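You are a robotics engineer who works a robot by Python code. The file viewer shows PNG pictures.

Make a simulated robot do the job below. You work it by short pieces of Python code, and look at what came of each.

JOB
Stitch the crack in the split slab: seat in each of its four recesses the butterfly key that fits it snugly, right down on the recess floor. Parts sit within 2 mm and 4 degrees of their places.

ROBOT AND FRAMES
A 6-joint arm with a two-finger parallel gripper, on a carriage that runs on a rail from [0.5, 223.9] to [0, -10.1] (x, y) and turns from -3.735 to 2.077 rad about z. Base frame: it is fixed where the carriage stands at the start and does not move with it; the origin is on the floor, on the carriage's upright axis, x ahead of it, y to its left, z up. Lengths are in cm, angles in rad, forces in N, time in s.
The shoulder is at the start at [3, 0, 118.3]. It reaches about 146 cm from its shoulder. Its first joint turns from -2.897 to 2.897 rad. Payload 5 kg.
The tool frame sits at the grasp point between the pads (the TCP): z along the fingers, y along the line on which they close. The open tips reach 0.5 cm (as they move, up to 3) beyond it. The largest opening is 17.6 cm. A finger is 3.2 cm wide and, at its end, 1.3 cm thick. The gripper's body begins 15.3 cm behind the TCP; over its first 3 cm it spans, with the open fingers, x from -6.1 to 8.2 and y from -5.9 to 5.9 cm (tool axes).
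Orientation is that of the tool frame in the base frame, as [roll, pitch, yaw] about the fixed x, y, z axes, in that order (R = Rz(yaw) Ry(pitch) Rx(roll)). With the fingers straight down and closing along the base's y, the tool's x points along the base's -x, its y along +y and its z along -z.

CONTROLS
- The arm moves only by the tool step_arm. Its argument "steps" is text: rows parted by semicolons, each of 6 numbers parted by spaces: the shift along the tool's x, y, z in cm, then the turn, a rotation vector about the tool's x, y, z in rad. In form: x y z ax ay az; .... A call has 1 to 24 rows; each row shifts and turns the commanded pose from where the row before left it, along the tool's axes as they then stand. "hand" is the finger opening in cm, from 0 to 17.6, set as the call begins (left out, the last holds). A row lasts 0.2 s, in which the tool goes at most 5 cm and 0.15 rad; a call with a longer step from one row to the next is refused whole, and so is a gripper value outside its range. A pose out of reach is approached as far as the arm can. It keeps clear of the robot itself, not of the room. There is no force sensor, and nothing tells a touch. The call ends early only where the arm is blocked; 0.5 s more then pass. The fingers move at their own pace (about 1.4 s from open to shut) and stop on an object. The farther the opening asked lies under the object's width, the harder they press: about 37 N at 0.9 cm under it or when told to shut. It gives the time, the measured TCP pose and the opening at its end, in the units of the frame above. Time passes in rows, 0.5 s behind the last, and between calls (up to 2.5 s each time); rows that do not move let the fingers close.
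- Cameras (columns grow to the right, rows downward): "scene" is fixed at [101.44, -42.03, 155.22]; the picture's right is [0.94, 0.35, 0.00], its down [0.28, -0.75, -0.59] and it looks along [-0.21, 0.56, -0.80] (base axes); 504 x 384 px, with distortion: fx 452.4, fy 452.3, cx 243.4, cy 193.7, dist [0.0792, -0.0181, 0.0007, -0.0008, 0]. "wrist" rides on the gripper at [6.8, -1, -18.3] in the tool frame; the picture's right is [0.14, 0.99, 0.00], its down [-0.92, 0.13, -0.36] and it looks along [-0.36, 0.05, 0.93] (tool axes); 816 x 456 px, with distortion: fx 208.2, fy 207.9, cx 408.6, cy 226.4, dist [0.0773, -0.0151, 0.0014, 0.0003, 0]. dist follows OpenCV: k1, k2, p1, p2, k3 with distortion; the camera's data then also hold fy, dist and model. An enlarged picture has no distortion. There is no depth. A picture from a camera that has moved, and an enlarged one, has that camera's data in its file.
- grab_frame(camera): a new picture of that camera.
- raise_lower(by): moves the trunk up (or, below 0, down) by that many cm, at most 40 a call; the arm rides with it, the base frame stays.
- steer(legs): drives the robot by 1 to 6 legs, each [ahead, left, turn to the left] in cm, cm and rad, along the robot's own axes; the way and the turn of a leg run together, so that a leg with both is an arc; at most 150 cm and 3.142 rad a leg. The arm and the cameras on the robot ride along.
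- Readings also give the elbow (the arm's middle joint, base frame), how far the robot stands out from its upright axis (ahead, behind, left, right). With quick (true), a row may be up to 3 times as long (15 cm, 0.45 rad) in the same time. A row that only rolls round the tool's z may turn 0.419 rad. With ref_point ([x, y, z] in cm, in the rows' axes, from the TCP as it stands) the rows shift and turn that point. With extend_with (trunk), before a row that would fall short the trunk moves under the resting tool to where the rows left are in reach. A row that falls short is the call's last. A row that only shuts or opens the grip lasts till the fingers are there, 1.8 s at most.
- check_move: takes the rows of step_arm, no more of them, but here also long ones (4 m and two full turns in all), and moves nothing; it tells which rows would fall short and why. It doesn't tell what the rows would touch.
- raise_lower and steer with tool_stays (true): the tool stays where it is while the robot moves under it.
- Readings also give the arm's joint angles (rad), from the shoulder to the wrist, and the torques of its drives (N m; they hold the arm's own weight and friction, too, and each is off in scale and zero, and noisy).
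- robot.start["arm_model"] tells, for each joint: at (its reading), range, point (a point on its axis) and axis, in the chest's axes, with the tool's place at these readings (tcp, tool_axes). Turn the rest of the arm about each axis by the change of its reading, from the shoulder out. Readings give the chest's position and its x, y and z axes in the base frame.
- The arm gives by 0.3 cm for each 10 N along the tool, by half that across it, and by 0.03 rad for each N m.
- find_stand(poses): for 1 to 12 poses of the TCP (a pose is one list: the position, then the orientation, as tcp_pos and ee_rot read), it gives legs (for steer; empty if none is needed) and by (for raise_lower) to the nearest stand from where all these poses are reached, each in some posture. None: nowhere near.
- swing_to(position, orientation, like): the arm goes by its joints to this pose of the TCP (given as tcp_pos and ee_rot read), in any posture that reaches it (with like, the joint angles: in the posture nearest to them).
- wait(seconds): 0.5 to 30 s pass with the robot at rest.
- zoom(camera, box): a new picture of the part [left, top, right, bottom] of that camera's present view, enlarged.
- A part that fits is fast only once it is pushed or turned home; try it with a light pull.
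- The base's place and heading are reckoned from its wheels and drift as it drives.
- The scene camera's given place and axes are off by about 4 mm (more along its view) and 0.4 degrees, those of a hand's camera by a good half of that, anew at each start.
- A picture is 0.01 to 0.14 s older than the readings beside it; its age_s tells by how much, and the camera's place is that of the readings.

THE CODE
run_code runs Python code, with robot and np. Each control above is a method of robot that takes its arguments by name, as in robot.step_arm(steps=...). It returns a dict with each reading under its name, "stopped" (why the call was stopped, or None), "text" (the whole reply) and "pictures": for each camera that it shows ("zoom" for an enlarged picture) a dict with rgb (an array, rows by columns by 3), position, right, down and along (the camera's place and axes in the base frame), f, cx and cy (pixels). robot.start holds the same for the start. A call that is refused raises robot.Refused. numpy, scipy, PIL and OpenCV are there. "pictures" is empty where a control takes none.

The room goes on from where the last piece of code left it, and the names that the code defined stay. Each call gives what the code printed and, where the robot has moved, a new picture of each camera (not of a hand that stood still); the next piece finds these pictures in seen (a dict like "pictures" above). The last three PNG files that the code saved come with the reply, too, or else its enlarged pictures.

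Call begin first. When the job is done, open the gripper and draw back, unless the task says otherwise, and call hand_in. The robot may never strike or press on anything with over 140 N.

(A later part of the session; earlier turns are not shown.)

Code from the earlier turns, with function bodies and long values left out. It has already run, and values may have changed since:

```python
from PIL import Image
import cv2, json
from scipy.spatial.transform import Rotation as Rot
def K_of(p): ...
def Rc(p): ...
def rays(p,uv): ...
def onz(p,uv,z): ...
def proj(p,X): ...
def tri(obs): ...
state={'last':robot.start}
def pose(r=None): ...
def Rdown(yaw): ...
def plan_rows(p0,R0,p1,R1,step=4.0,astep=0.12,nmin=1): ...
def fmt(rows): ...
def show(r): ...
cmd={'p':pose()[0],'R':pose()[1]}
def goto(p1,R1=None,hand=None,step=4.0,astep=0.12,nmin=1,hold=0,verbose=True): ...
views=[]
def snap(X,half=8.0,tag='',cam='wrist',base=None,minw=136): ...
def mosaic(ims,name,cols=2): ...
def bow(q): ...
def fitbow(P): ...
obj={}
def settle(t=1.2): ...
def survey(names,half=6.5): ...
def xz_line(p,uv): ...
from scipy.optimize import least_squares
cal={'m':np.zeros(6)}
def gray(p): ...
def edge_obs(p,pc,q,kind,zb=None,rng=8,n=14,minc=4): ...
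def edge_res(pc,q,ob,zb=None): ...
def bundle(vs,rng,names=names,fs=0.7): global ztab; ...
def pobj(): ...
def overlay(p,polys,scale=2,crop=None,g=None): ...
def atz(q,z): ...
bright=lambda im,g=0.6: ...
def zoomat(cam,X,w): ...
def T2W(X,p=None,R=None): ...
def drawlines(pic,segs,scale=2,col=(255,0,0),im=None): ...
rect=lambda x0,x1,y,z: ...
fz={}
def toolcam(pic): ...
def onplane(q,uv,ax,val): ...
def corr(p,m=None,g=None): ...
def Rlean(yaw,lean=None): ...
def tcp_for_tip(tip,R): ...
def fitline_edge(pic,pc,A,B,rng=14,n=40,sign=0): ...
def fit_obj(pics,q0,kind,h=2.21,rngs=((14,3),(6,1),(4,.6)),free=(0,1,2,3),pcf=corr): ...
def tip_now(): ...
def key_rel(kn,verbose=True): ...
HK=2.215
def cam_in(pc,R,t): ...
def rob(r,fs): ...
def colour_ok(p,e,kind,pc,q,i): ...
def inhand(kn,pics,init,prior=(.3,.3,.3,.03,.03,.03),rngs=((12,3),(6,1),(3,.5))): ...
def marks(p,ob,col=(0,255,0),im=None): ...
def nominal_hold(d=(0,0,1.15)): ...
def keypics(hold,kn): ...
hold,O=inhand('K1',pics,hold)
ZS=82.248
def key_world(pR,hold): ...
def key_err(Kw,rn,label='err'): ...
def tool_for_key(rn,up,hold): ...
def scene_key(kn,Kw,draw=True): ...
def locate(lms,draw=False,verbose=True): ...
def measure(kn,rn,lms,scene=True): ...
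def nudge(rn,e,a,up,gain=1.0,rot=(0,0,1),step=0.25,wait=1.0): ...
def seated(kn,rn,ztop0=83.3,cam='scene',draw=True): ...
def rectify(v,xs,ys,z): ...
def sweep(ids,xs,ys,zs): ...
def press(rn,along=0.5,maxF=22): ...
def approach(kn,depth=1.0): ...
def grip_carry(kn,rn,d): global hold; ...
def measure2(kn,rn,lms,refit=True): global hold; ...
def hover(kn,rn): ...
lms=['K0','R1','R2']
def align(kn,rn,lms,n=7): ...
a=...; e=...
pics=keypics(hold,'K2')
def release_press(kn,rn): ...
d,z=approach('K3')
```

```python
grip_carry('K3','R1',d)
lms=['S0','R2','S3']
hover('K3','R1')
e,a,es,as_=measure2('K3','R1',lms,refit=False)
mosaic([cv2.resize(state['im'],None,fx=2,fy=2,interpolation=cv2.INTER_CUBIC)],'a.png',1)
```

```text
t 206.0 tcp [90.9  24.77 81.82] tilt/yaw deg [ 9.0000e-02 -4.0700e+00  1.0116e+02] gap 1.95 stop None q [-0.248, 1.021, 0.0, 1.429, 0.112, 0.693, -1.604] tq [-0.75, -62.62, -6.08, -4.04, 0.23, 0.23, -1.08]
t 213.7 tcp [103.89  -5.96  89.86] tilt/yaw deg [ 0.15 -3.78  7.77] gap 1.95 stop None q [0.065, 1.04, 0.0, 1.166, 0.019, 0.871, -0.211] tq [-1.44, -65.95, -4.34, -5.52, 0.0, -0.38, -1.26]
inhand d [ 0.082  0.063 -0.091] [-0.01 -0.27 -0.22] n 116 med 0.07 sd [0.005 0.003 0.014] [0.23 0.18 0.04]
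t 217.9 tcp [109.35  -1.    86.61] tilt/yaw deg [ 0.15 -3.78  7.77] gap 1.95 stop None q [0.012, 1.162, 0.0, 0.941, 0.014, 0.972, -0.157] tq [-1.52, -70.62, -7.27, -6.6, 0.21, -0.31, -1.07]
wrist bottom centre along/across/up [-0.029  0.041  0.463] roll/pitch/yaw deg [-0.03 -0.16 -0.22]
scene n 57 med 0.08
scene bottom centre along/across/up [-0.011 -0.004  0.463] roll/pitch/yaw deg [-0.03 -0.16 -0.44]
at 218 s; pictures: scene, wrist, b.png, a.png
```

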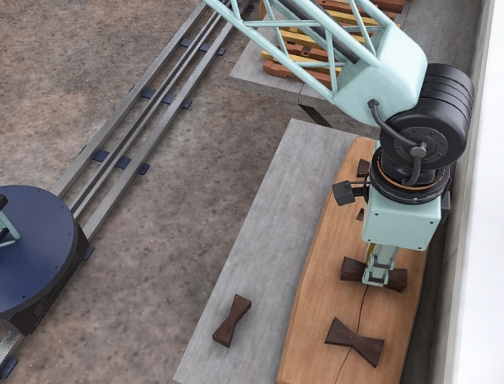

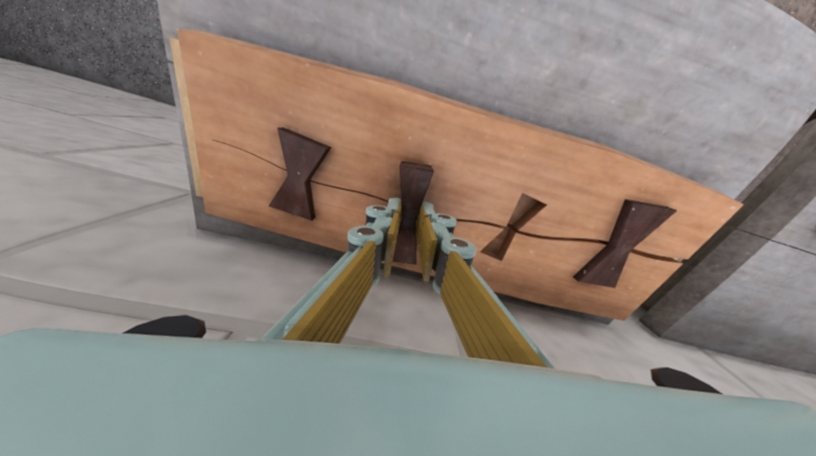

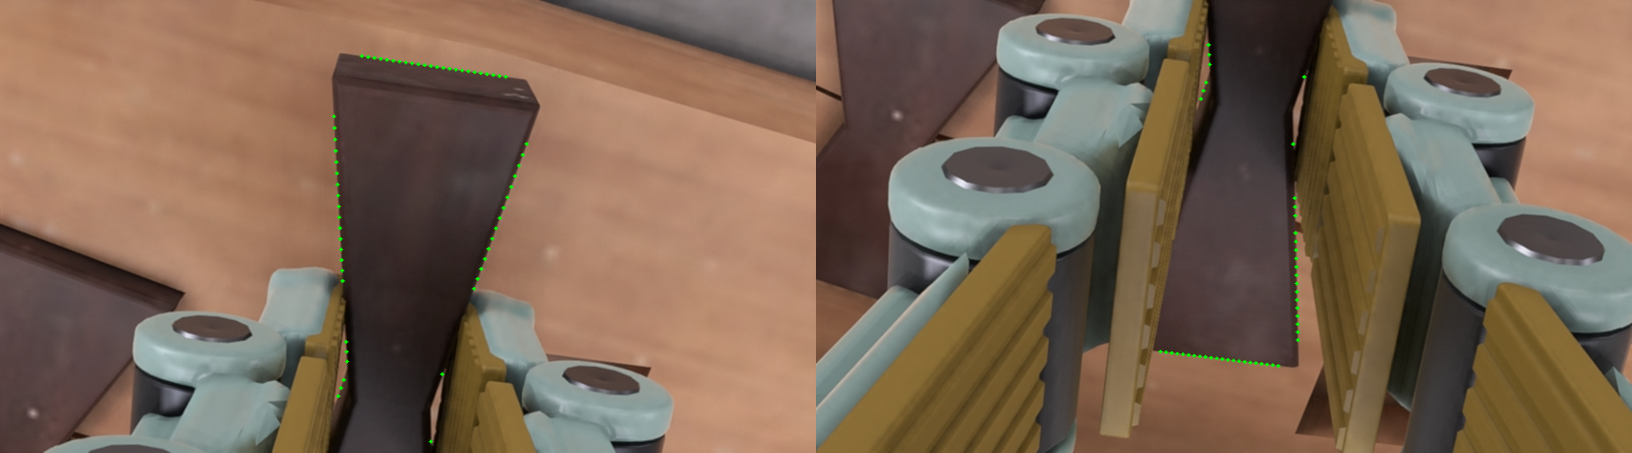

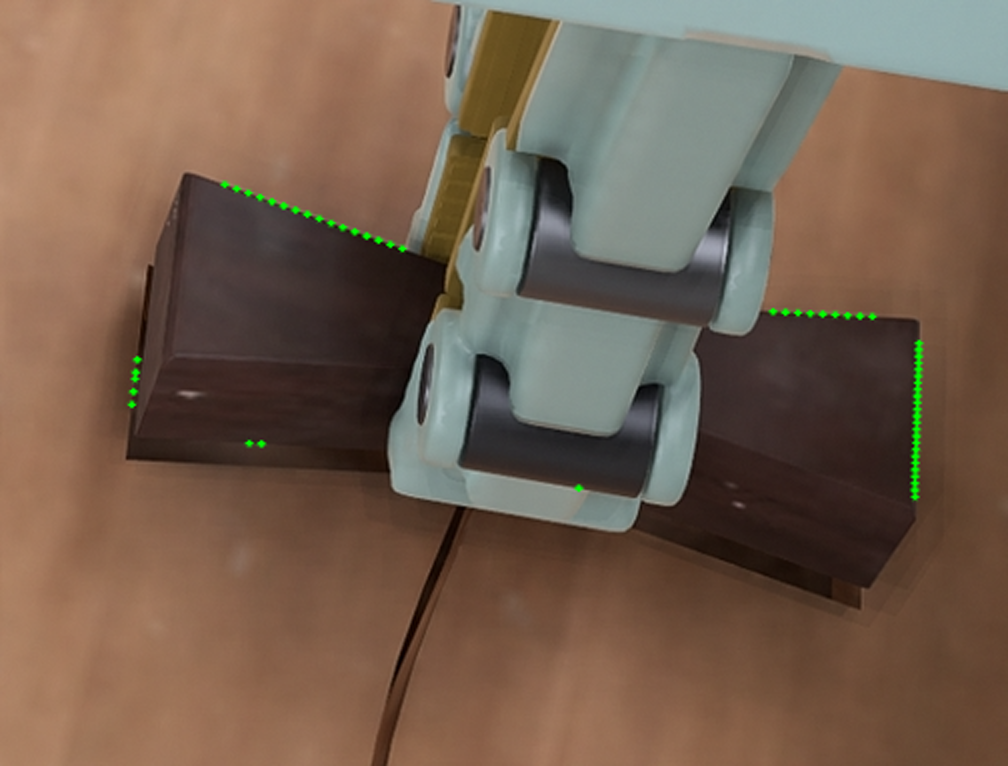

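```python
am=a.copy();am[2]=(a[2]+as_[2])/2
nudge('R1',e,am,0.2,gain=0.0,step=0.12)
R=cmd['R'];goto(cmd['p'],Rot.from_euler('z',-am[2]).as_matrix()@R,verbose=False);settle()
e,a,es,as_=measure2('K3','R1',lms,refit=False)
if np.hypot(*es[:2])<0.1:
    nudge('R1',e,a,-0.35,gain=0,step=0.12);e,a,es,as_=measure2('K3','R1',lms,refit=False)
pics=keypics(hold,'K3')
mosaic([state['im']]+[bright(p_['rgb']) for p_ in pics],'b.png')
```

```text
moved [ 0.     0.    -0.263] cmd-read [ 0.12 -0.18  0.24] gap 1.95 tq [-1.06, -72.12, -5.69, -6.34, -0.13, -0.3, -1.09]
wrist bottom centre along/across/up [-0.099  0.243  0.166] roll/pitch/yaw deg [-0.06 -0.2   0.37]
scene n 72 med 0.18
scene bottom centre along/across/up [-0.012  0.002  0.166] roll/pitch/yaw deg [-0.06 -0.2   0.03]
moved [ 0.     0.    -0.516] cmd-read [ 0.13 -0.07  0.26] gap 1.95 tq [-0.83, -66.58, -4.56, -5.42, -0.38, 0.01, -1.03]
wrist bottom centre along/across/up [-0.074  0.008 -0.305] roll/pitch/yaw deg [-0.18 -0.08  0.09]
scene n 82 med 0.17
scene bottom centre along/across/up [-0.07   0.042 -0.305] roll/pitch/yaw deg [-0.19 -0.08 -0.03]
at 224 s; pictures: scene, wrist, b.png
```

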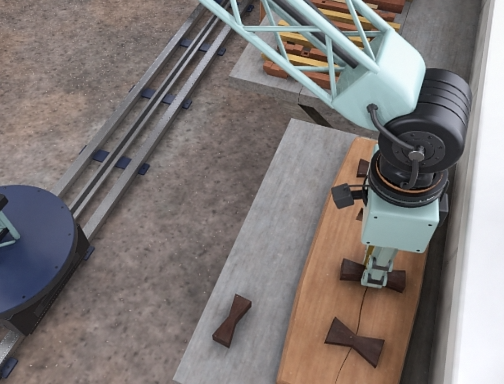

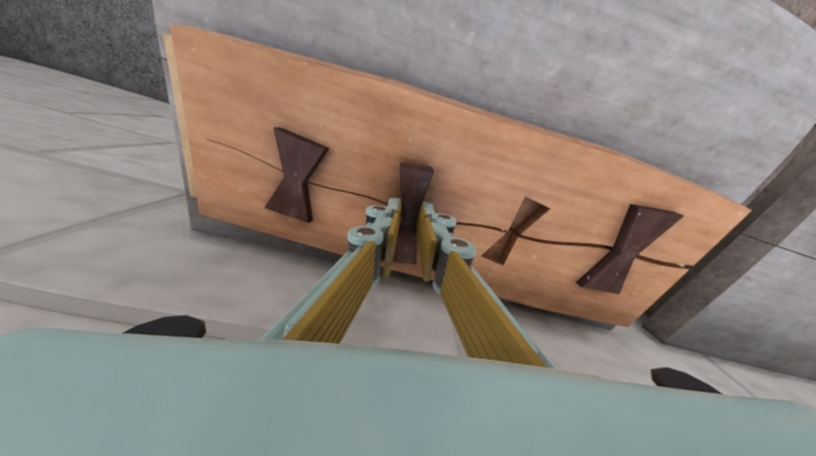

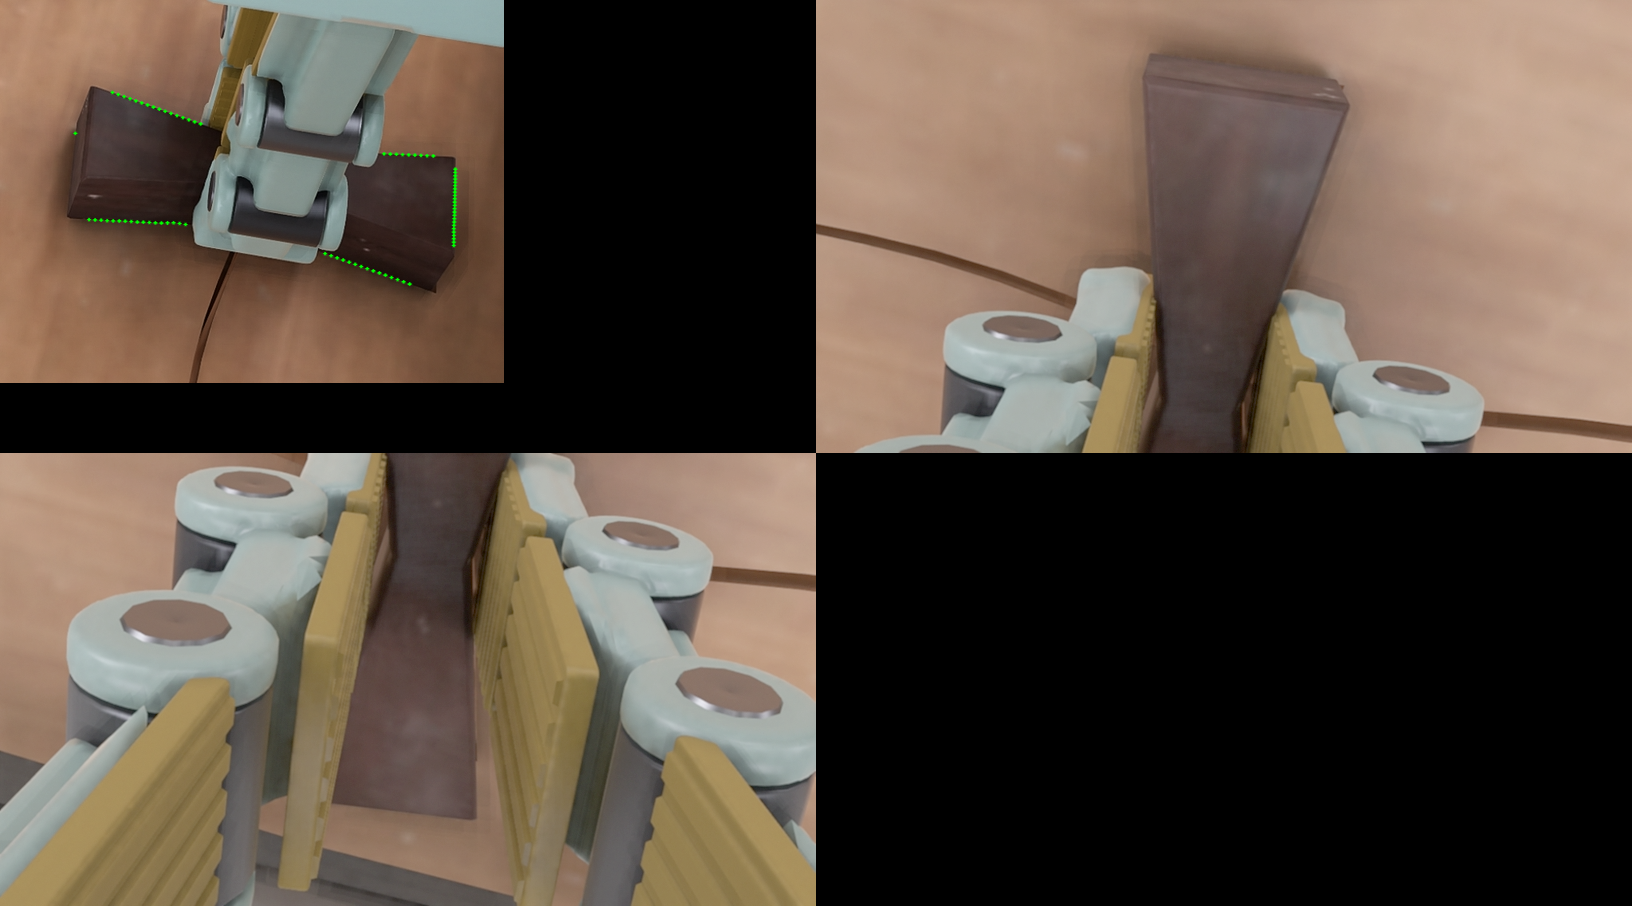

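```python
nudge('R1',e,a,-0.62,gain=0.8,rot=(0,0,0),step=0.1);e,a,es,as_=measure2('K3','R1',lms,refit=False)
if e[2]<-0.45:
    nudge('R1',e,a,-0.92,gain=0.0,step=0.12);e,a,es,as_=measure2('K3','R1',lms,refit=False)
pics=keypics(hold,'K3')
mosaic([state['im']]+[bright(p_['rgb']) for p_ in pics],'b.png')
```

```text
moved [ 0.06   0.001 -0.315] cmd-read [ 0.15 -0.08 -0.03] gap 1.95 tq [-1.3, -61.15, -5.7, -4.74, -0.14, -0.04, -1.18]
wrist bottom centre along/across/up [-0.082  0.072 -0.388] roll/pitch/yaw deg [-0.21 -0.17  0.04]
scene n 83 med 0.24
scene bottom centre along/across/up [-0.003  0.072 -0.388] roll/pitch/yaw deg [-0.22 -0.17 -0.02]
at 226 s; pictures: scene, wrist, b.png
```

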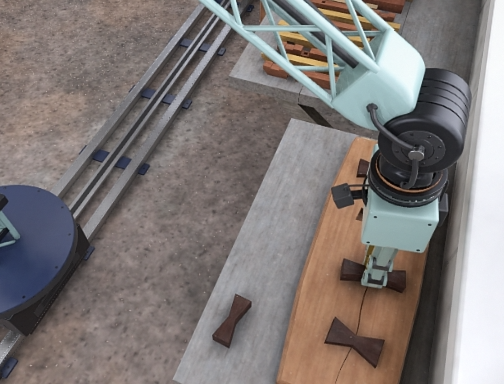

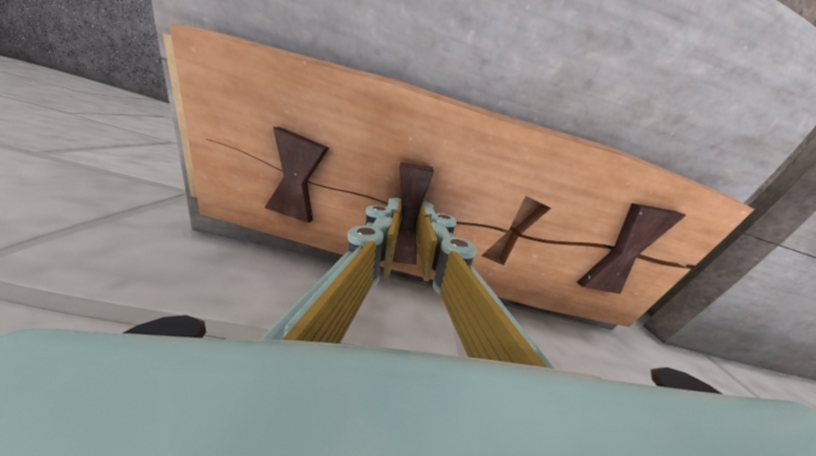

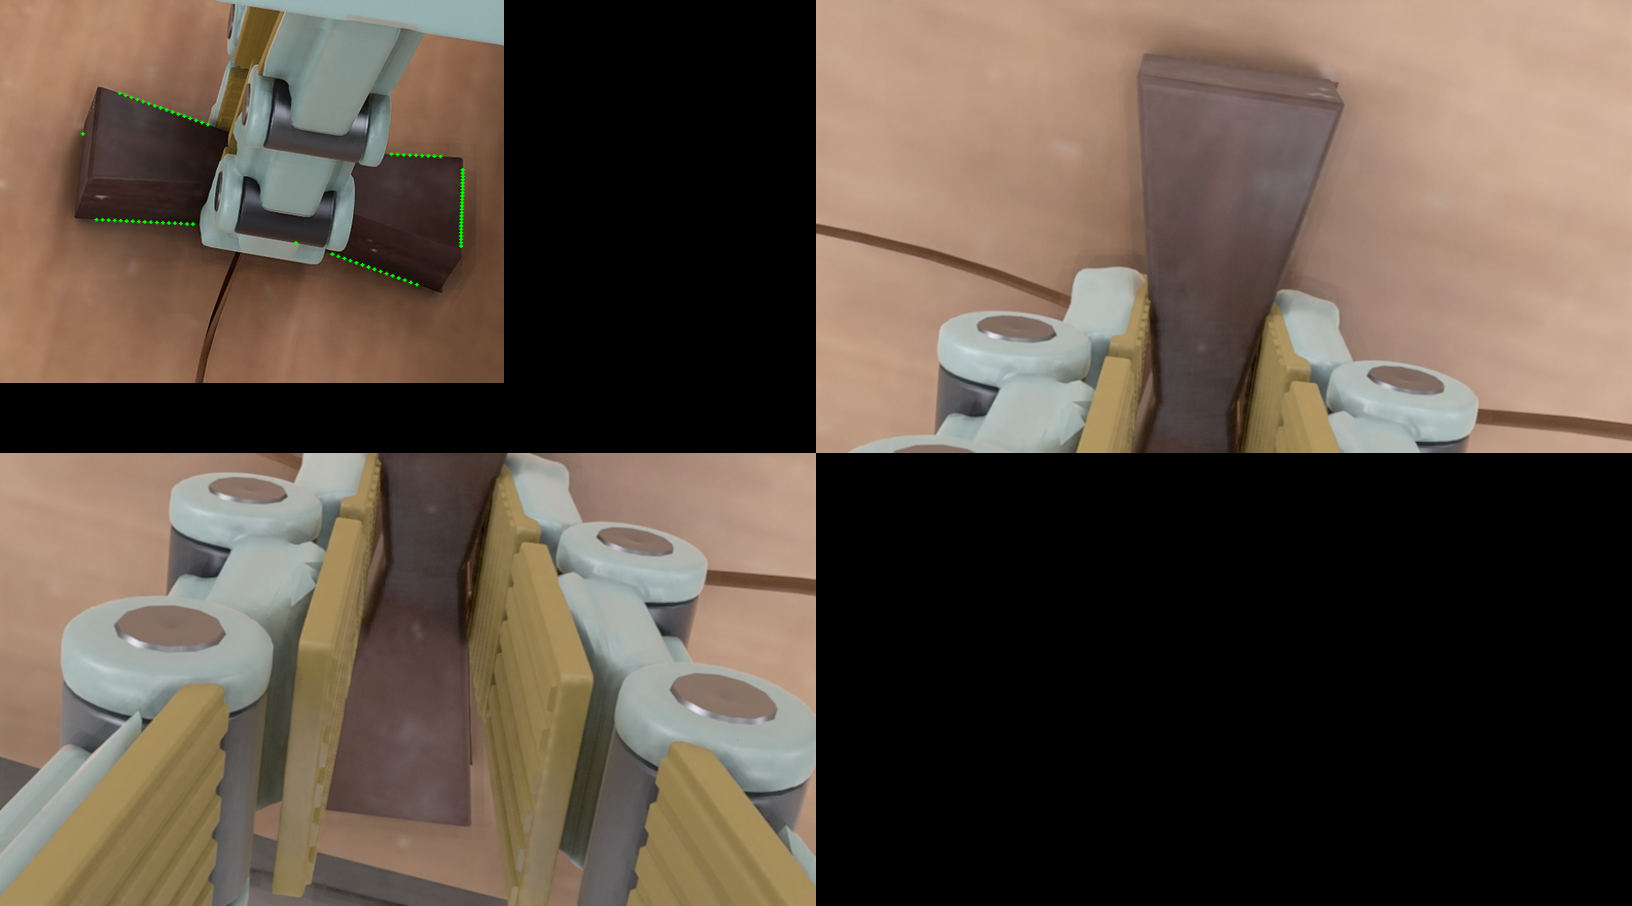

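```python
print('readings',end=' ');key_err(key_world(pose(),hold),'R1','')
for l in (['R2'],['S0'],['S3'],['S0','R2','S3']):
    key_err(key_world(locate(l),hold),'R1',str(l))
goto(cmd['p']+[0,0,0.9],step=0.2,verbose=False);show(settle(2))
key_err(key_world(pose(),hold),'R1','readings')
for l in (['R2'],['S0'],['S3'],['S0','R2','S3']):
    key_err(key_world(locate(l,draw=True),hold),'R1',str(l))
pics=keypics(hold,'K3');h2,O=inhand('K3',pics,hold)
mosaic([marks(p_,o,im=bright(p_['rgb'])) for p_,o in zip(pics,O)],'b.png')
```

```text
readings  bottom centre along/across/up [-0.079  0.089 -0.365] roll/pitch/yaw deg [-0.1  -0.05  0.21]
locate [('R2', 96)] g [ 0.017 -0.022 -0.023] [-0.04  0.05 -0.07] med 0.05 sd [0.025 0.016 0.034]
['R2'] bottom centre along/across/up [-0.068  0.062 -0.388] roll/pitch/yaw deg [-0.13  0.    0.13]
locate [('S0', 95)] g [ 0.064 -0.124 -0.16 ] [ 0.07 -0.04 -0.02] med 0.14 sd [0.02  0.015 0.042]
['S0'] bottom centre along/across/up [-0.029 -0.038 -0.525] roll/pitch/yaw deg [-0.03 -0.1   0.18]
locate [('S3', 96)] g [ 0.017  0.079 -0.011] [-0.17  0.04 -0.14] med 0.17 sd [0.046 0.026 0.058]
['S3'] bottom centre along/across/up [-0.056  0.153 -0.376] roll/pitch/yaw deg [-0.27  0.01  0.07]
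locate [('S0', 79), ('R2', 96), ('S3', 84)] g [-0.009 -0.011 -0.024] [-0.09 -0.13 -0.16] med 0.18 sd [0.006 0.005 0.005]
['S0', 'R2', 'S3'] bottom centre along/across/up [-0.082  0.071 -0.388] roll/pitch/yaw deg [-0.21 -0.16  0.04]
t 229.2 tcp [109.38  -1.09  86.45] tilt/yaw deg [ 0.03 -3.44  8.23] gap 1.95 stop None q [0.012, 1.168, 0.0, 0.932, 0.012, 0.981, -0.162] tq [-1.47, -68.71, -6.94, -6.65, -0.01, -0.19, -1.33]
readings bottom centre along/across/up [-0.054 -0.06   0.284] roll/pitch/yaw deg [0.02 0.29 0.27]
locate [('R2', 96)] g [-0.037  0.047  0.091] [-0.    0.02 -0.01] med 0.07 sd [0.027 0.017 0.035]
['R2'] bottom centre along/across/up [-0.085 -0.009  0.375] roll/pitch/yaw deg [0.02 0.31 0.26]
locate [('S0', 95)] g [ 0.009 -0.049 -0.044] [ 0.01 -0.07 -0.  ] med 0.13 sd [0.021 0.016 0.042]
['S0'] bottom centre along/across/up [-0.047 -0.11   0.24 ] roll/pitch/yaw deg [0.02 0.22 0.27]
locate [('S3', 96)] g [-0.028  0.14   0.064] [-0.06  0.04 -0.06] med 0.17 sd [0.047 0.027 0.058]
['S3'] bottom centre along/across/up [-0.066  0.078  0.347] roll/pitch/yaw deg [-0.03  0.34  0.21]
locate [('S0', 79), ('R2', 96), ('S3', 96)] g [-0.063  0.056  0.106] [-0.09 -0.09 -0.1 ] med 0.18 sd [0.008 0.005 0.005]
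['S0', 'R2', 'S3'] bottom centre along/across/up [-0.103 -0.004  0.39 ] roll/pitch/yaw deg [-0.08  0.22  0.17]
inhand d [-0.052 -0.139  0.134] [ 2.21 -0.26  0.18] n 102 med 0.22 sd [0.007 0.007 0.017] [0.37 0.19 0.1 ]
at 229 s; pictures: scene, wrist, loc.png, b.png
```

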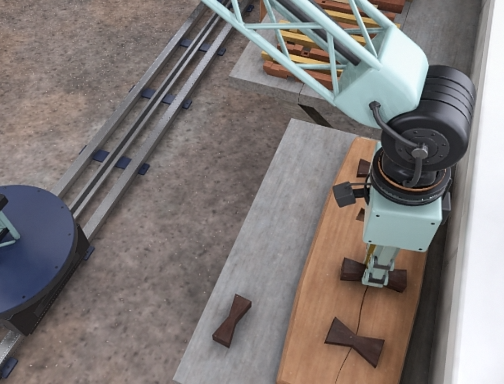

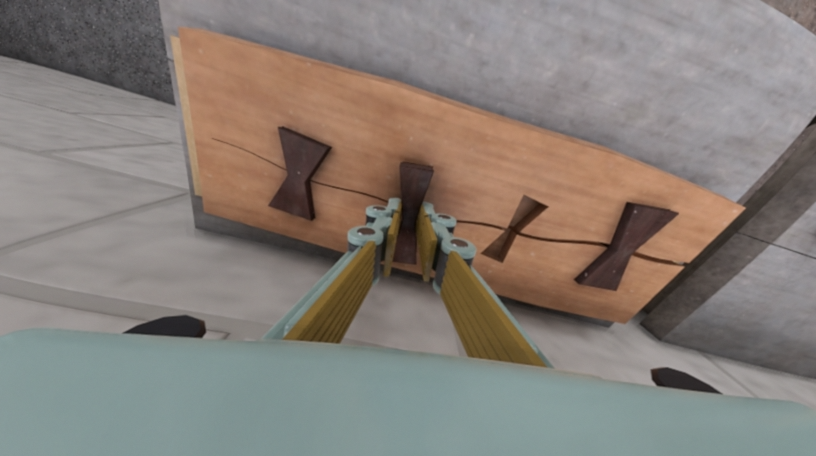

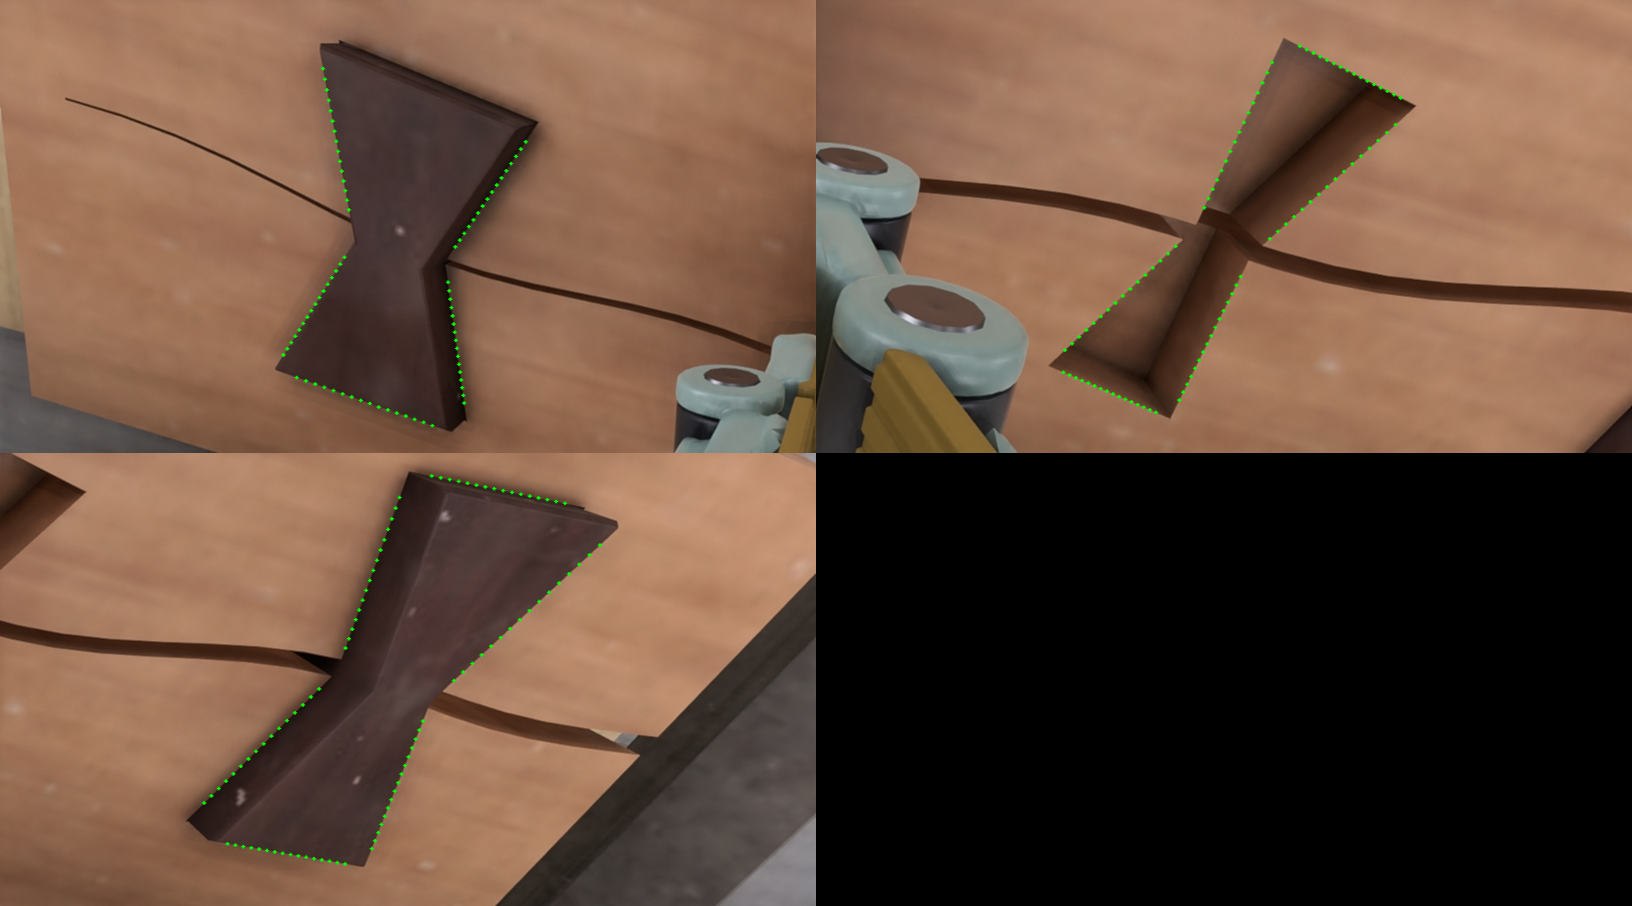

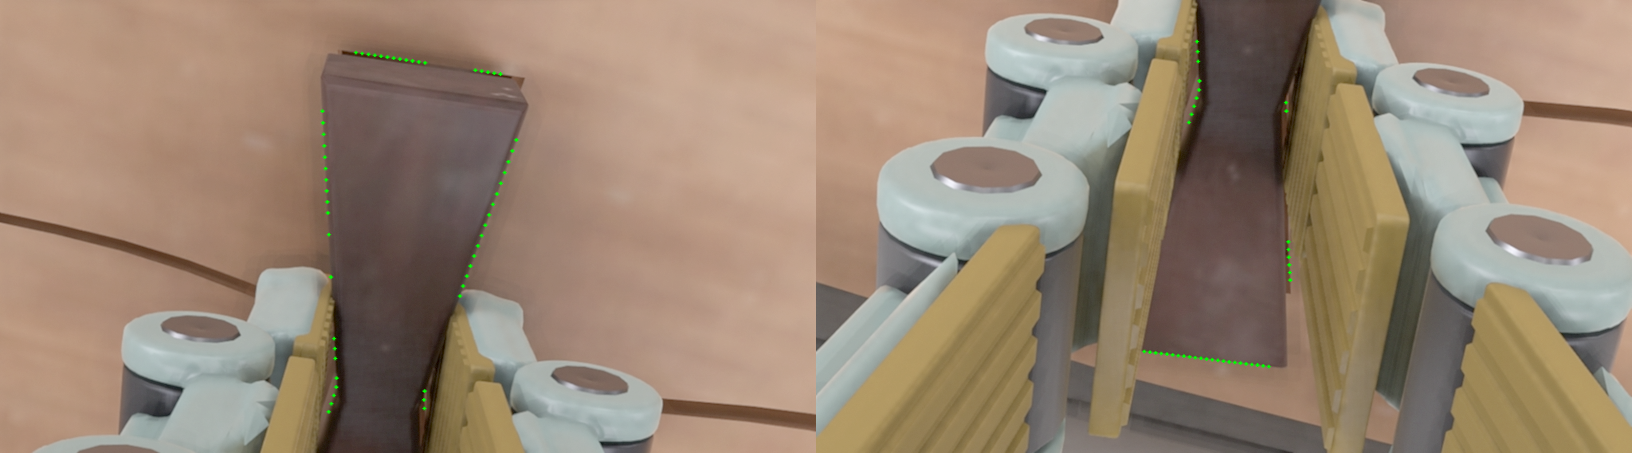

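```python
goto(cmd['p']+[0,0,1.2],step=0.4,verbose=False)
goto(cmd['p']+[-2.5,5.5,0],step=0.7,verbose=False);settle(1.5)
pics=keypics(hold,'K3');h2,O=inhand('K3',pics,hold,rngs=((18,4),(8,1),(3,.5)))
mosaic([marks(p_,o,im=bright(p_['rgb'])) for p_,o in zip(pics,O)],'b.png')
key_err(key_world(locate(['S0','S3']),h2),'R1','wrist')
Kw=key_world(locate(['S0','S3']),h2);Ks,im=scene_key('K3',Kw);key_err(Ks,'R1','scene')
Image.fromarray(im).save('a.png')
```

```text
inhand d [-0.148 -0.114  0.175] [ 0.06 -0.17 -0.03] n 107 med 0.07 sd [0.006 0.003 0.015] [0.3  0.18 0.04]
locate [('S0', 80), ('S3', 84)] g [ 0.073 -0.023 -0.072] [-0.02  0.33  0.01] med 0.23 sd [0.009 0.024 0.006]
wrist bottom centre along/across/up [-1.76   5.684  1.657] roll/pitch/yaw deg [0.04 0.34 0.26]
locate [('S0', 80), ('S3', 84)] g [ 0.072 -0.023 -0.072] [-0.02  0.33  0.01] med 0.23 sd [0.009 0.023 0.006]
scene n 109 med 0.25
scene bottom centre along/across/up [-1.8    5.647  1.656] roll/pitch/yaw deg [0.03 0.34 0.3 ]
at 234 s; pictures: scene, wrist, b.png, a.png
```

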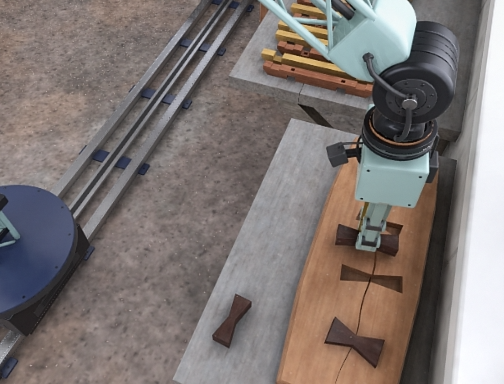

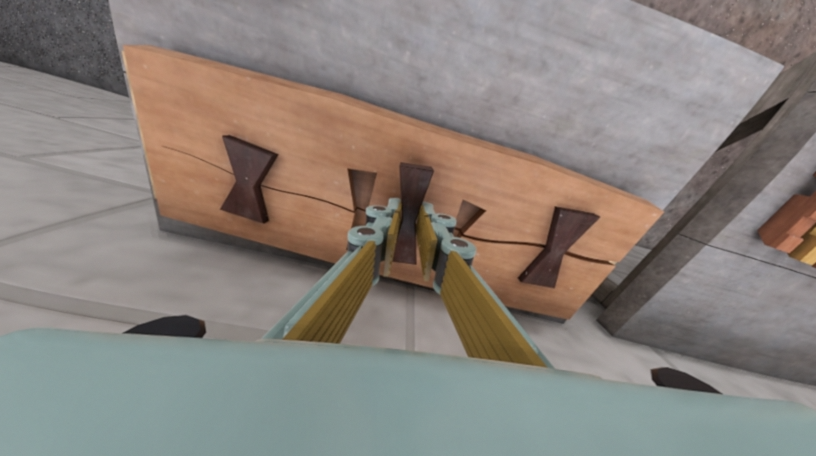

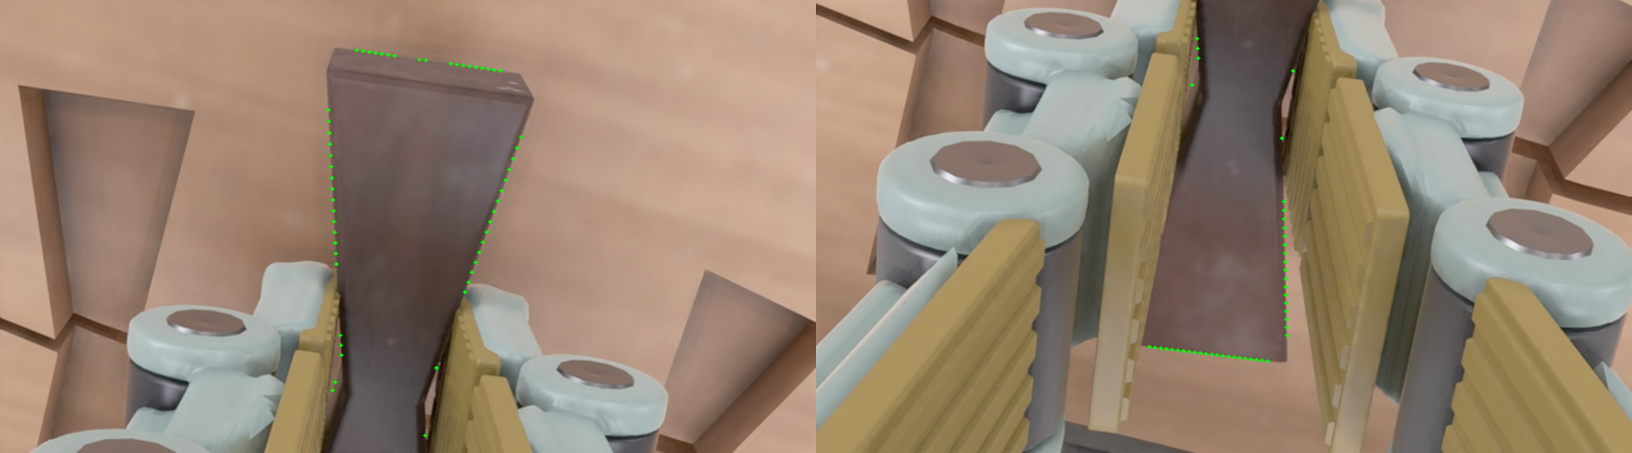

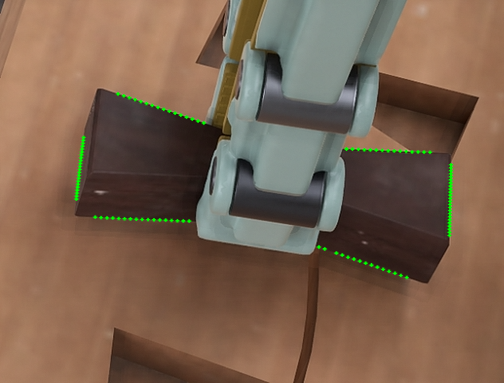

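```python
L_=[];Rm=[];seen_g=set()
for v in views+[fz[g][0] for g in fz]+pics[:1]:
    if 'grp' in v:
        if v['grp'] in seen_g: continue
        seen_g.add(v['grp'])
    L_.append(v['Rt'].T@(np.array(v['position'])-v['tcp']));Rm.append(v['Rt'].T@Rc(v).T)
print(np.round(np.array(L_),2))
Rmean=Rot.from_matrix(np.array(Rm)).mean();print(np.round(np.degrees((Rmean.inv()*Rot.from_matrix(np.array(Rm))).as_rotvec()),2))
Rm0=Rmean.as_matrix();pm0=np.array([6.8,-1.0,-18.3])
MNT_p=pm0+Rm0@cal['m'][:3];MNT_R=Rm0@Rot.from_rotvec(cal['m'][3:]).as_matrix()
def toolcam(pic):
    q=dict(pic);q['position']=MNT_p;q['right'],q['down'],q['along']=MNT_R.T;return q
def tool_from_cam(pc):
    R=Rc(pc).T@MNT_R.T;return pc['position']-R@MNT_p,R
import inspect
def locate(lms,draw=False,verbose=True):
    base=robot.grab_frame(camera='wrist')['pictures']['wrist'];H,W=base['rgb'].shape[:2];pics=[]
    for k_ in lms:
        Q=bow(obj[k_])
        if ((Q-base['position'])@base['along']/np.linalg.norm(Q-base['position'],axis=1)).min()<0.42: continue
        u=proj(base,Q);c=u.mean(0)
        if c[0]<15 or c[0]>W-15 or c[1]<12 or c[1]>320: continue
        c=(u.min(0)+u.max(0))/2;sz=u.max(0)-u.min(0);w=max(136,sz[0]+16,(sz[1]+12)*W/H);h=w*H/W
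        l=np.clip(c[0]-w/2,0,W-w);t=np.clip(c[1]-h/2,0,H-h)
        z=dict(robot.zoom(camera='wrist',box=[int(round(l)),int(round(t)),int(round(l+w)),int(round(t+h))])['pictures']['zoom'])
        z['cam']='wrist';z['tcp'],z['Rt']=pose();z['tag']=k_
        for kk in ('position','right','down','along'): z[kk]=base[kk]
        pics.append(z)
    g=np.zeros(6);zbf=lambda t:obj[t][2]-HK if t[0]=='K' else ZS
    for rng,fs in ((14,3),(6,1),(3,.5)):
        O=[[o for o in edge_obs(v,corr(v,g=g),obj[v['tag']],'R' if v['tag'][0]=='R' else 'K',zbf(v['tag']),rng,n=16,minc=8) if colour_ok(v,o[2],0,0,0,0)] for v in pics]
        def f(g):
            rs=[]
            for v,ob in zip(pics,O):
                t=v['tag'];r=edge_res(corr(v,g=g),obj[t],ob,zbf(t))
                if t[0]=='S':
                    rb=edge_res(corr(v,g=g),obj['R'+t[1]],ob,ZS);lev=np.array([o[1] for o in ob])
                    r=np.where(lev==1,rb,r*0.2)
                rs.append(r)
            return np.r_[rob(np.concatenate(rs),fs),g/[.1,.1,.1,.003,.003,.003]]
        s=least_squares(f,g,x_scale='jac');g=s.x
    sd=np.sqrt(np.diag(np.linalg.inv(s.jac.T@s.jac)))
    if verbose: print('locate',[(v['tag'],len(o)) for v,o in zip(pics,O)],'g',np.round(g[:3],3),np.round(np.degrees(g[3:]),2),'med',round(np.median(np.abs(s.fun)),2),'sd',np.round(sd[:3],3))
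    if draw: mosaic([marks(v,o) for v,o in zip(pics,O)],'loc.png')
    return tool_from_cam(corr(pics[0],g=g))
hold,O=inhand('K3',pics,hold,rngs=((18,4),(8,1),(3,.5)))
hover('K3','R1')
h2,O=inhand('K3',keypics(hold,'K3'),hold,prior=(.1,.1,.01,.002,.002,.01),rngs=((3,.5),))
for l in (['R2'],['S0','R2','S3']): key_err(key_world(locate(l),hold),'R1',str(l))
e,a,es,as_=measure2('K3','R1',lms,refit=False)
pics=keypics(hold,'K3')
mosaic([state['im']]+[bright(p_['rgb']) for p_ in pics],'b.png')
```

```text
[[  6.82  -1.01 -18.45]
 [  6.68  -1.   -18.36]
 [  6.59  -1.05 -18.36]
 [  6.87  -0.92 -18.35]
 [  6.79  -0.91 -18.39]
 [  6.81  -0.97 -18.35]
 [  6.52  -0.94 -18.36]
 [  6.79  -0.9  -18.41]
 [  6.79  -0.9  -18.4 ]
 [  6.79  -0.9  -18.41]
 [  6.79  -0.9  -18.41]
 [  6.79  -0.9  -18.4 ]
 [  6.87  -0.97 -18.45]]
[[ 0.05  0.12 -0.05]
 [-0.    0.03  0.13]
 [ 0.16  0.09 -0.06]
 [ 0.03  0.05 -0.03]
 [ 0.09 -0.14  0.12]
 [-0.04  0.11  0.11]
 [ 0.06  0.05 -0.04]
 [-0.08 -0.06 -0.04]
 [-0.08 -0.06 -0.03]
 [-0.08 -0.06 -0.04]
 [-0.08 -0.06 -0.03]
 [-0.08 -0.06 -0.03]
 [ 0.05 -0.01 -0.  ]]
inhand d [-0.052 -0.141  0.037] [ 0.08 -0.22 -0.02] n 107 med 0.07 sd [0.006 0.003 0.015] [0.3  0.18 0.04]
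t 238.1 tcp [109.32  -1.02  86.54] tilt/yaw deg [-0.03 -3.55  8.23] gap 1.95 stop None q [0.012, 1.164, 0.0, 0.935, 0.012, 0.981, -0.162] tq [-1.42, -69.09, -5.83, -6.75, 0.04, -0.4, -1.17]
inhand d [-0.007 -0.003  0.   ] [-0.   -0.   -0.02] n 82 med 0.09 sd [0.01  0.003 0.01 ] [0.11 0.1  0.05]
locate [('R2', 96)] g [-0.022 -0.095  0.009] [-0.06  0.   -0.01] med 0.06 sd [0.027 0.017 0.035]
['R2'] bottom centre along/across/up [-0.101 -0.056  0.601] roll/pitch/yaw deg [0.05 0.09 0.28]
locate [('S0', 95), ('R2', 96), ('S3', 80)] g [-0.026 -0.111  0.019] [-0.02  0.03 -0.02] med 0.1 sd [0.006 0.005 0.006]
['S0', 'R2', 'S3'] bottom centre along/across/up [-0.109 -0.069  0.612] roll/pitch/yaw deg [0.1  0.1  0.27]
wrist bottom centre along/across/up [-0.109 -0.069  0.612] roll/pitch/yaw deg [0.1  0.11 0.27]
scene n 61 med 0.09
scene bottom centre along/across/up [-0.13  -0.068  0.612] roll/pitch/yaw deg [0.1  0.11 0.07]
at 238 s; pictures: scene, wrist, b.png
```

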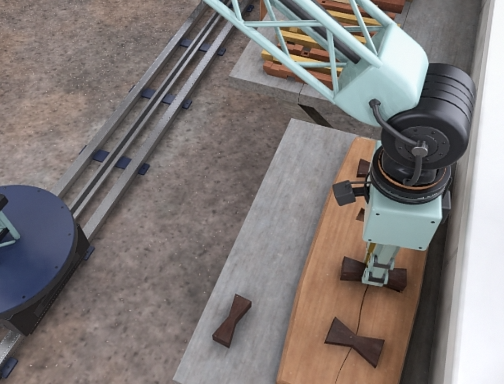

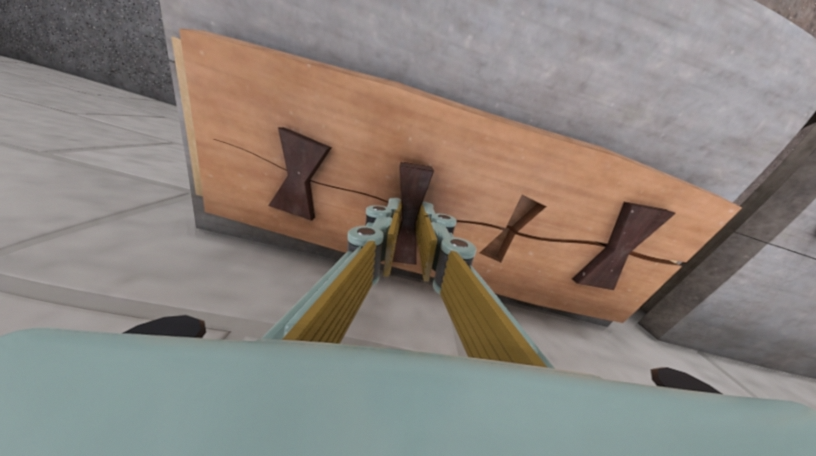

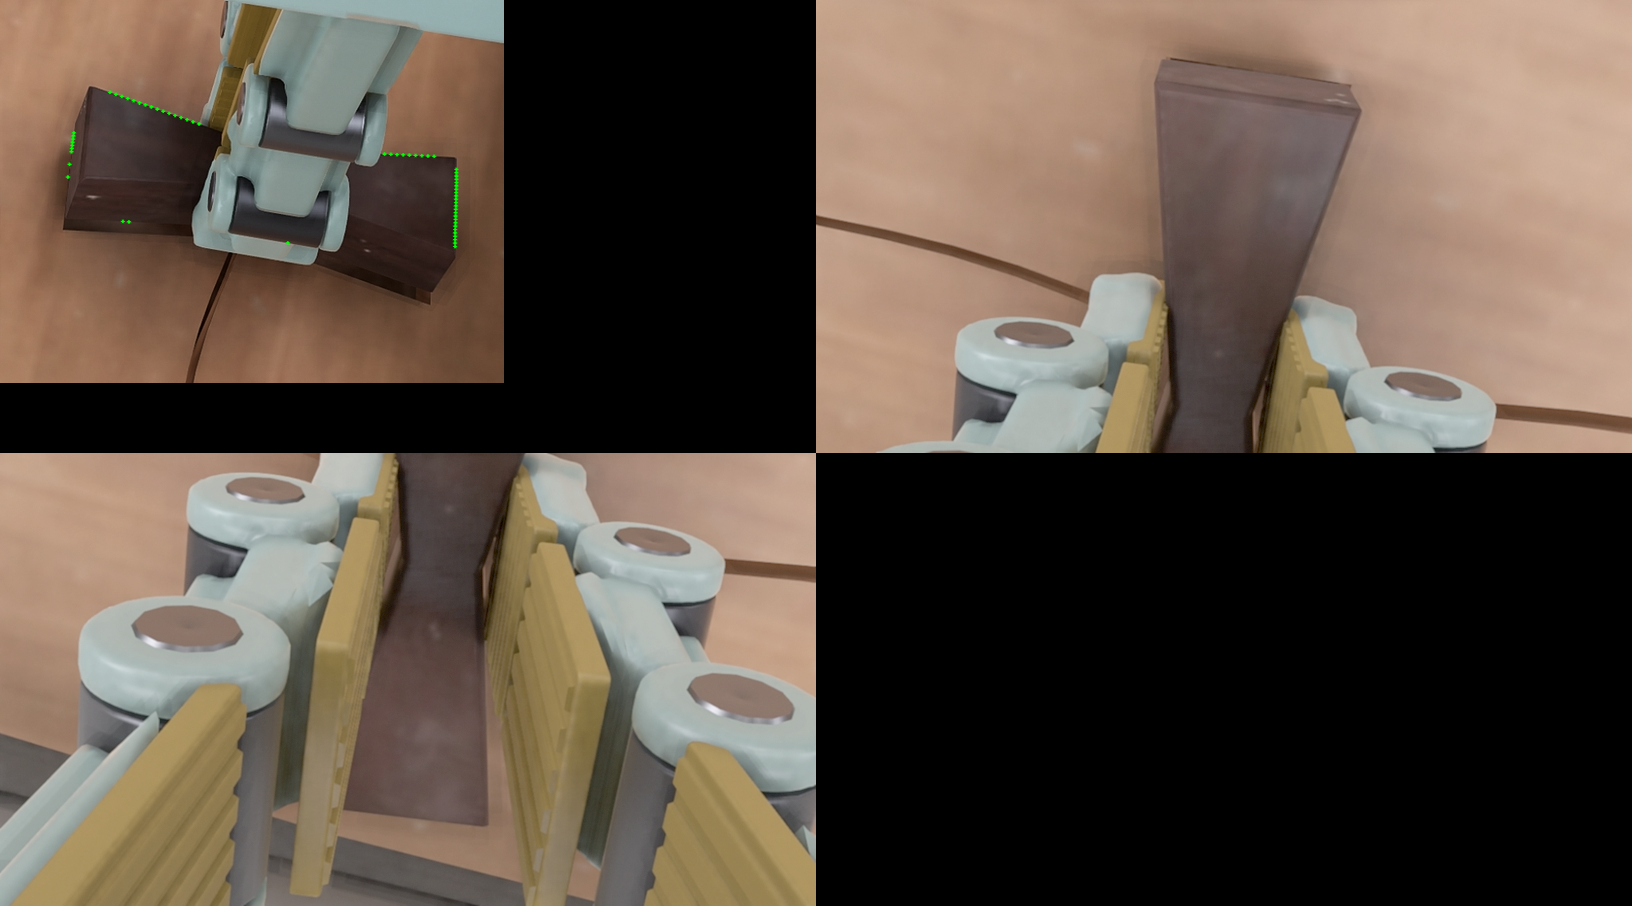

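```python
def align(kn,rn,lms,n=8,tol=0.045):
    for i in range(n):
        e,a,es,as_=measure2(kn,rn,lms,refit=False)
        em=e.copy();em[:2]=0.5*e[:2]+0.5*es[:2];am=a.copy();am[2]=(a[2]+as_[2])/2
        if np.abs(em[:2]).max()<tol and em[2]<0.3 and abs(am[2])<np.radians(0.3): return em,am,True
        if i==n-1: break
        nudge(rn,em,am,0.2 if em[2]>0.3 or em[2]<0.08 else em[2],gain=0.55,rot=(0,0,1.0 if abs(am[2])>np.radians(.15) else 0),wait=1.5)
    return em,am,False
e,a,ok=align('K3','R1',lms);print(ok)
Image.fromarray(state['im']).save('b.png')
```

```text
wrist bottom centre along/across/up [-0.109 -0.069  0.612] roll/pitch/yaw deg [0.1  0.1  0.27]
scene n 62 med 0.09
scene bottom centre along/across/up [-0.13  -0.069  0.612] roll/pitch/yaw deg [0.1  0.1  0.08]
moved [ 0.06   0.046 -0.412] cmd-read [0.08 0.05 0.19] gap 1.95 tq [-1.6, -69.53, -5.58, -6.92, 0.25, -0.34, -1.06]
wrist bottom centre along/across/up [-0.037  0.047  0.199] roll/pitch/yaw deg [ 0.1   0.17 -0.25]
scene n 75 med 0.27
scene bottom centre along/across/up [-0.065  0.049  0.199] roll/pitch/yaw deg [ 0.1   0.18 -0.47]
moved [ 0.031 -0.022  0.   ] cmd-read [0.11 0.03 0.21] gap 1.95 tq [-0.05, -70.36, -5.08, -5.28, 0.05, -0.24, -1.13]
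wrist bottom centre along/across/up [-0.035  0.049  0.181] roll/pitch/yaw deg [0.12 0.18 0.25]
scene n 74 med 0.3
scene bottom centre along/across/up [-0.068  0.053  0.181] roll/pitch/yaw deg [0.12 0.18 0.02]
moved [ 0.032 -0.024  0.   ] cmd-read [ 0.09 -0.11  0.22] gap 1.95 tq [-2.14, -69.84, -5.61, -5.64, 0.08, -0.29, -1.18]
wrist bottom centre along/across/up [0.046 0.009 0.227] roll/pitch/yaw deg [0.12 0.19 0.25]
scene n 59 med 0.12
scene bottom centre along/across/up [0.021 0.013 0.227] roll/pitch/yaw deg [0.12 0.19 0.03]
True
at 244 s; pictures: scene, wrist, b.png
```

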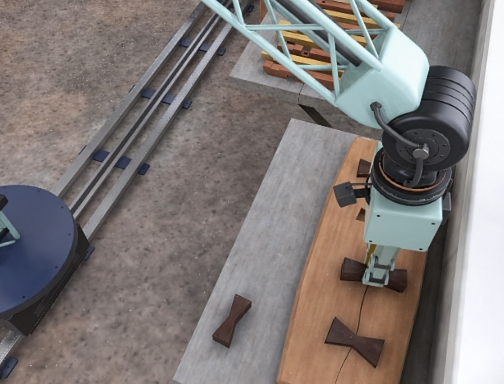

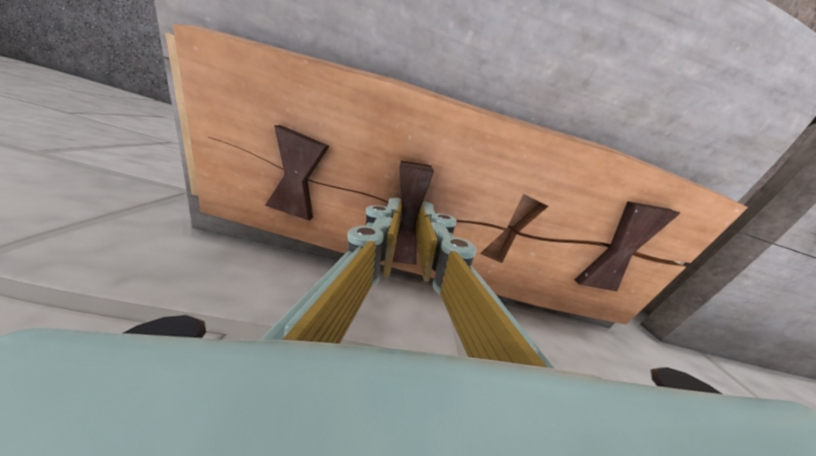

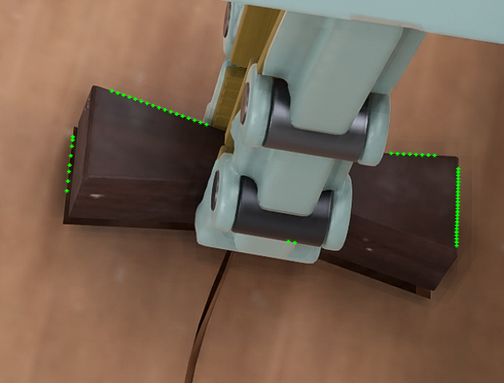

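```python
nudge('R1',e,a,-0.42,gain=0,step=0.1);e,a,es,as_=measure2('K3','R1',lms,refit=False)
if e[2]<-0.32:
    nudge('R1',e,a,-0.85,gain=0.0,step=0.12);e,a,es,as_=measure2('K3','R1',lms,refit=False)
pics=keypics(hold,'K3')
mosaic([state['im']]+[bright(p_['rgb']) for p_ in pics],'b.png')
```

```text
moved [ 0.     0.    -0.647] cmd-read [ 0.08 -0.    0.12] gap 1.95 tq [-1.05, -70.65, -5.25, -5.81, -0.27, 0.08, -1.3]
wrist bottom centre along/across/up [-0.     0.002 -0.475] roll/pitch/yaw deg [0.11 0.17 0.2 ]
scene n 89 med 0.17
scene bottom centre along/across/up [-0.013  0.118 -0.476] roll/pitch/yaw deg [0.11 0.17 0.28]
moved [ 0.     0.    -0.375] cmd-read [0.06 0.08 0.1 ] gap 1.95 tq [-1.0, -70.98, -5.56, -5.81, -0.02, -0.39, -1.29]
wrist bottom centre along/across/up [ 0.012  0.001 -0.811] roll/pitch/yaw deg [0.11 0.18 0.2 ]
scene n 73 med 0.16
scene bottom centre along/across/up [ 0.001  0.01  -0.812] roll/pitch/yaw deg [0.11 0.18 0.02]
at 249 s; pictures: scene, wrist, b.png
```

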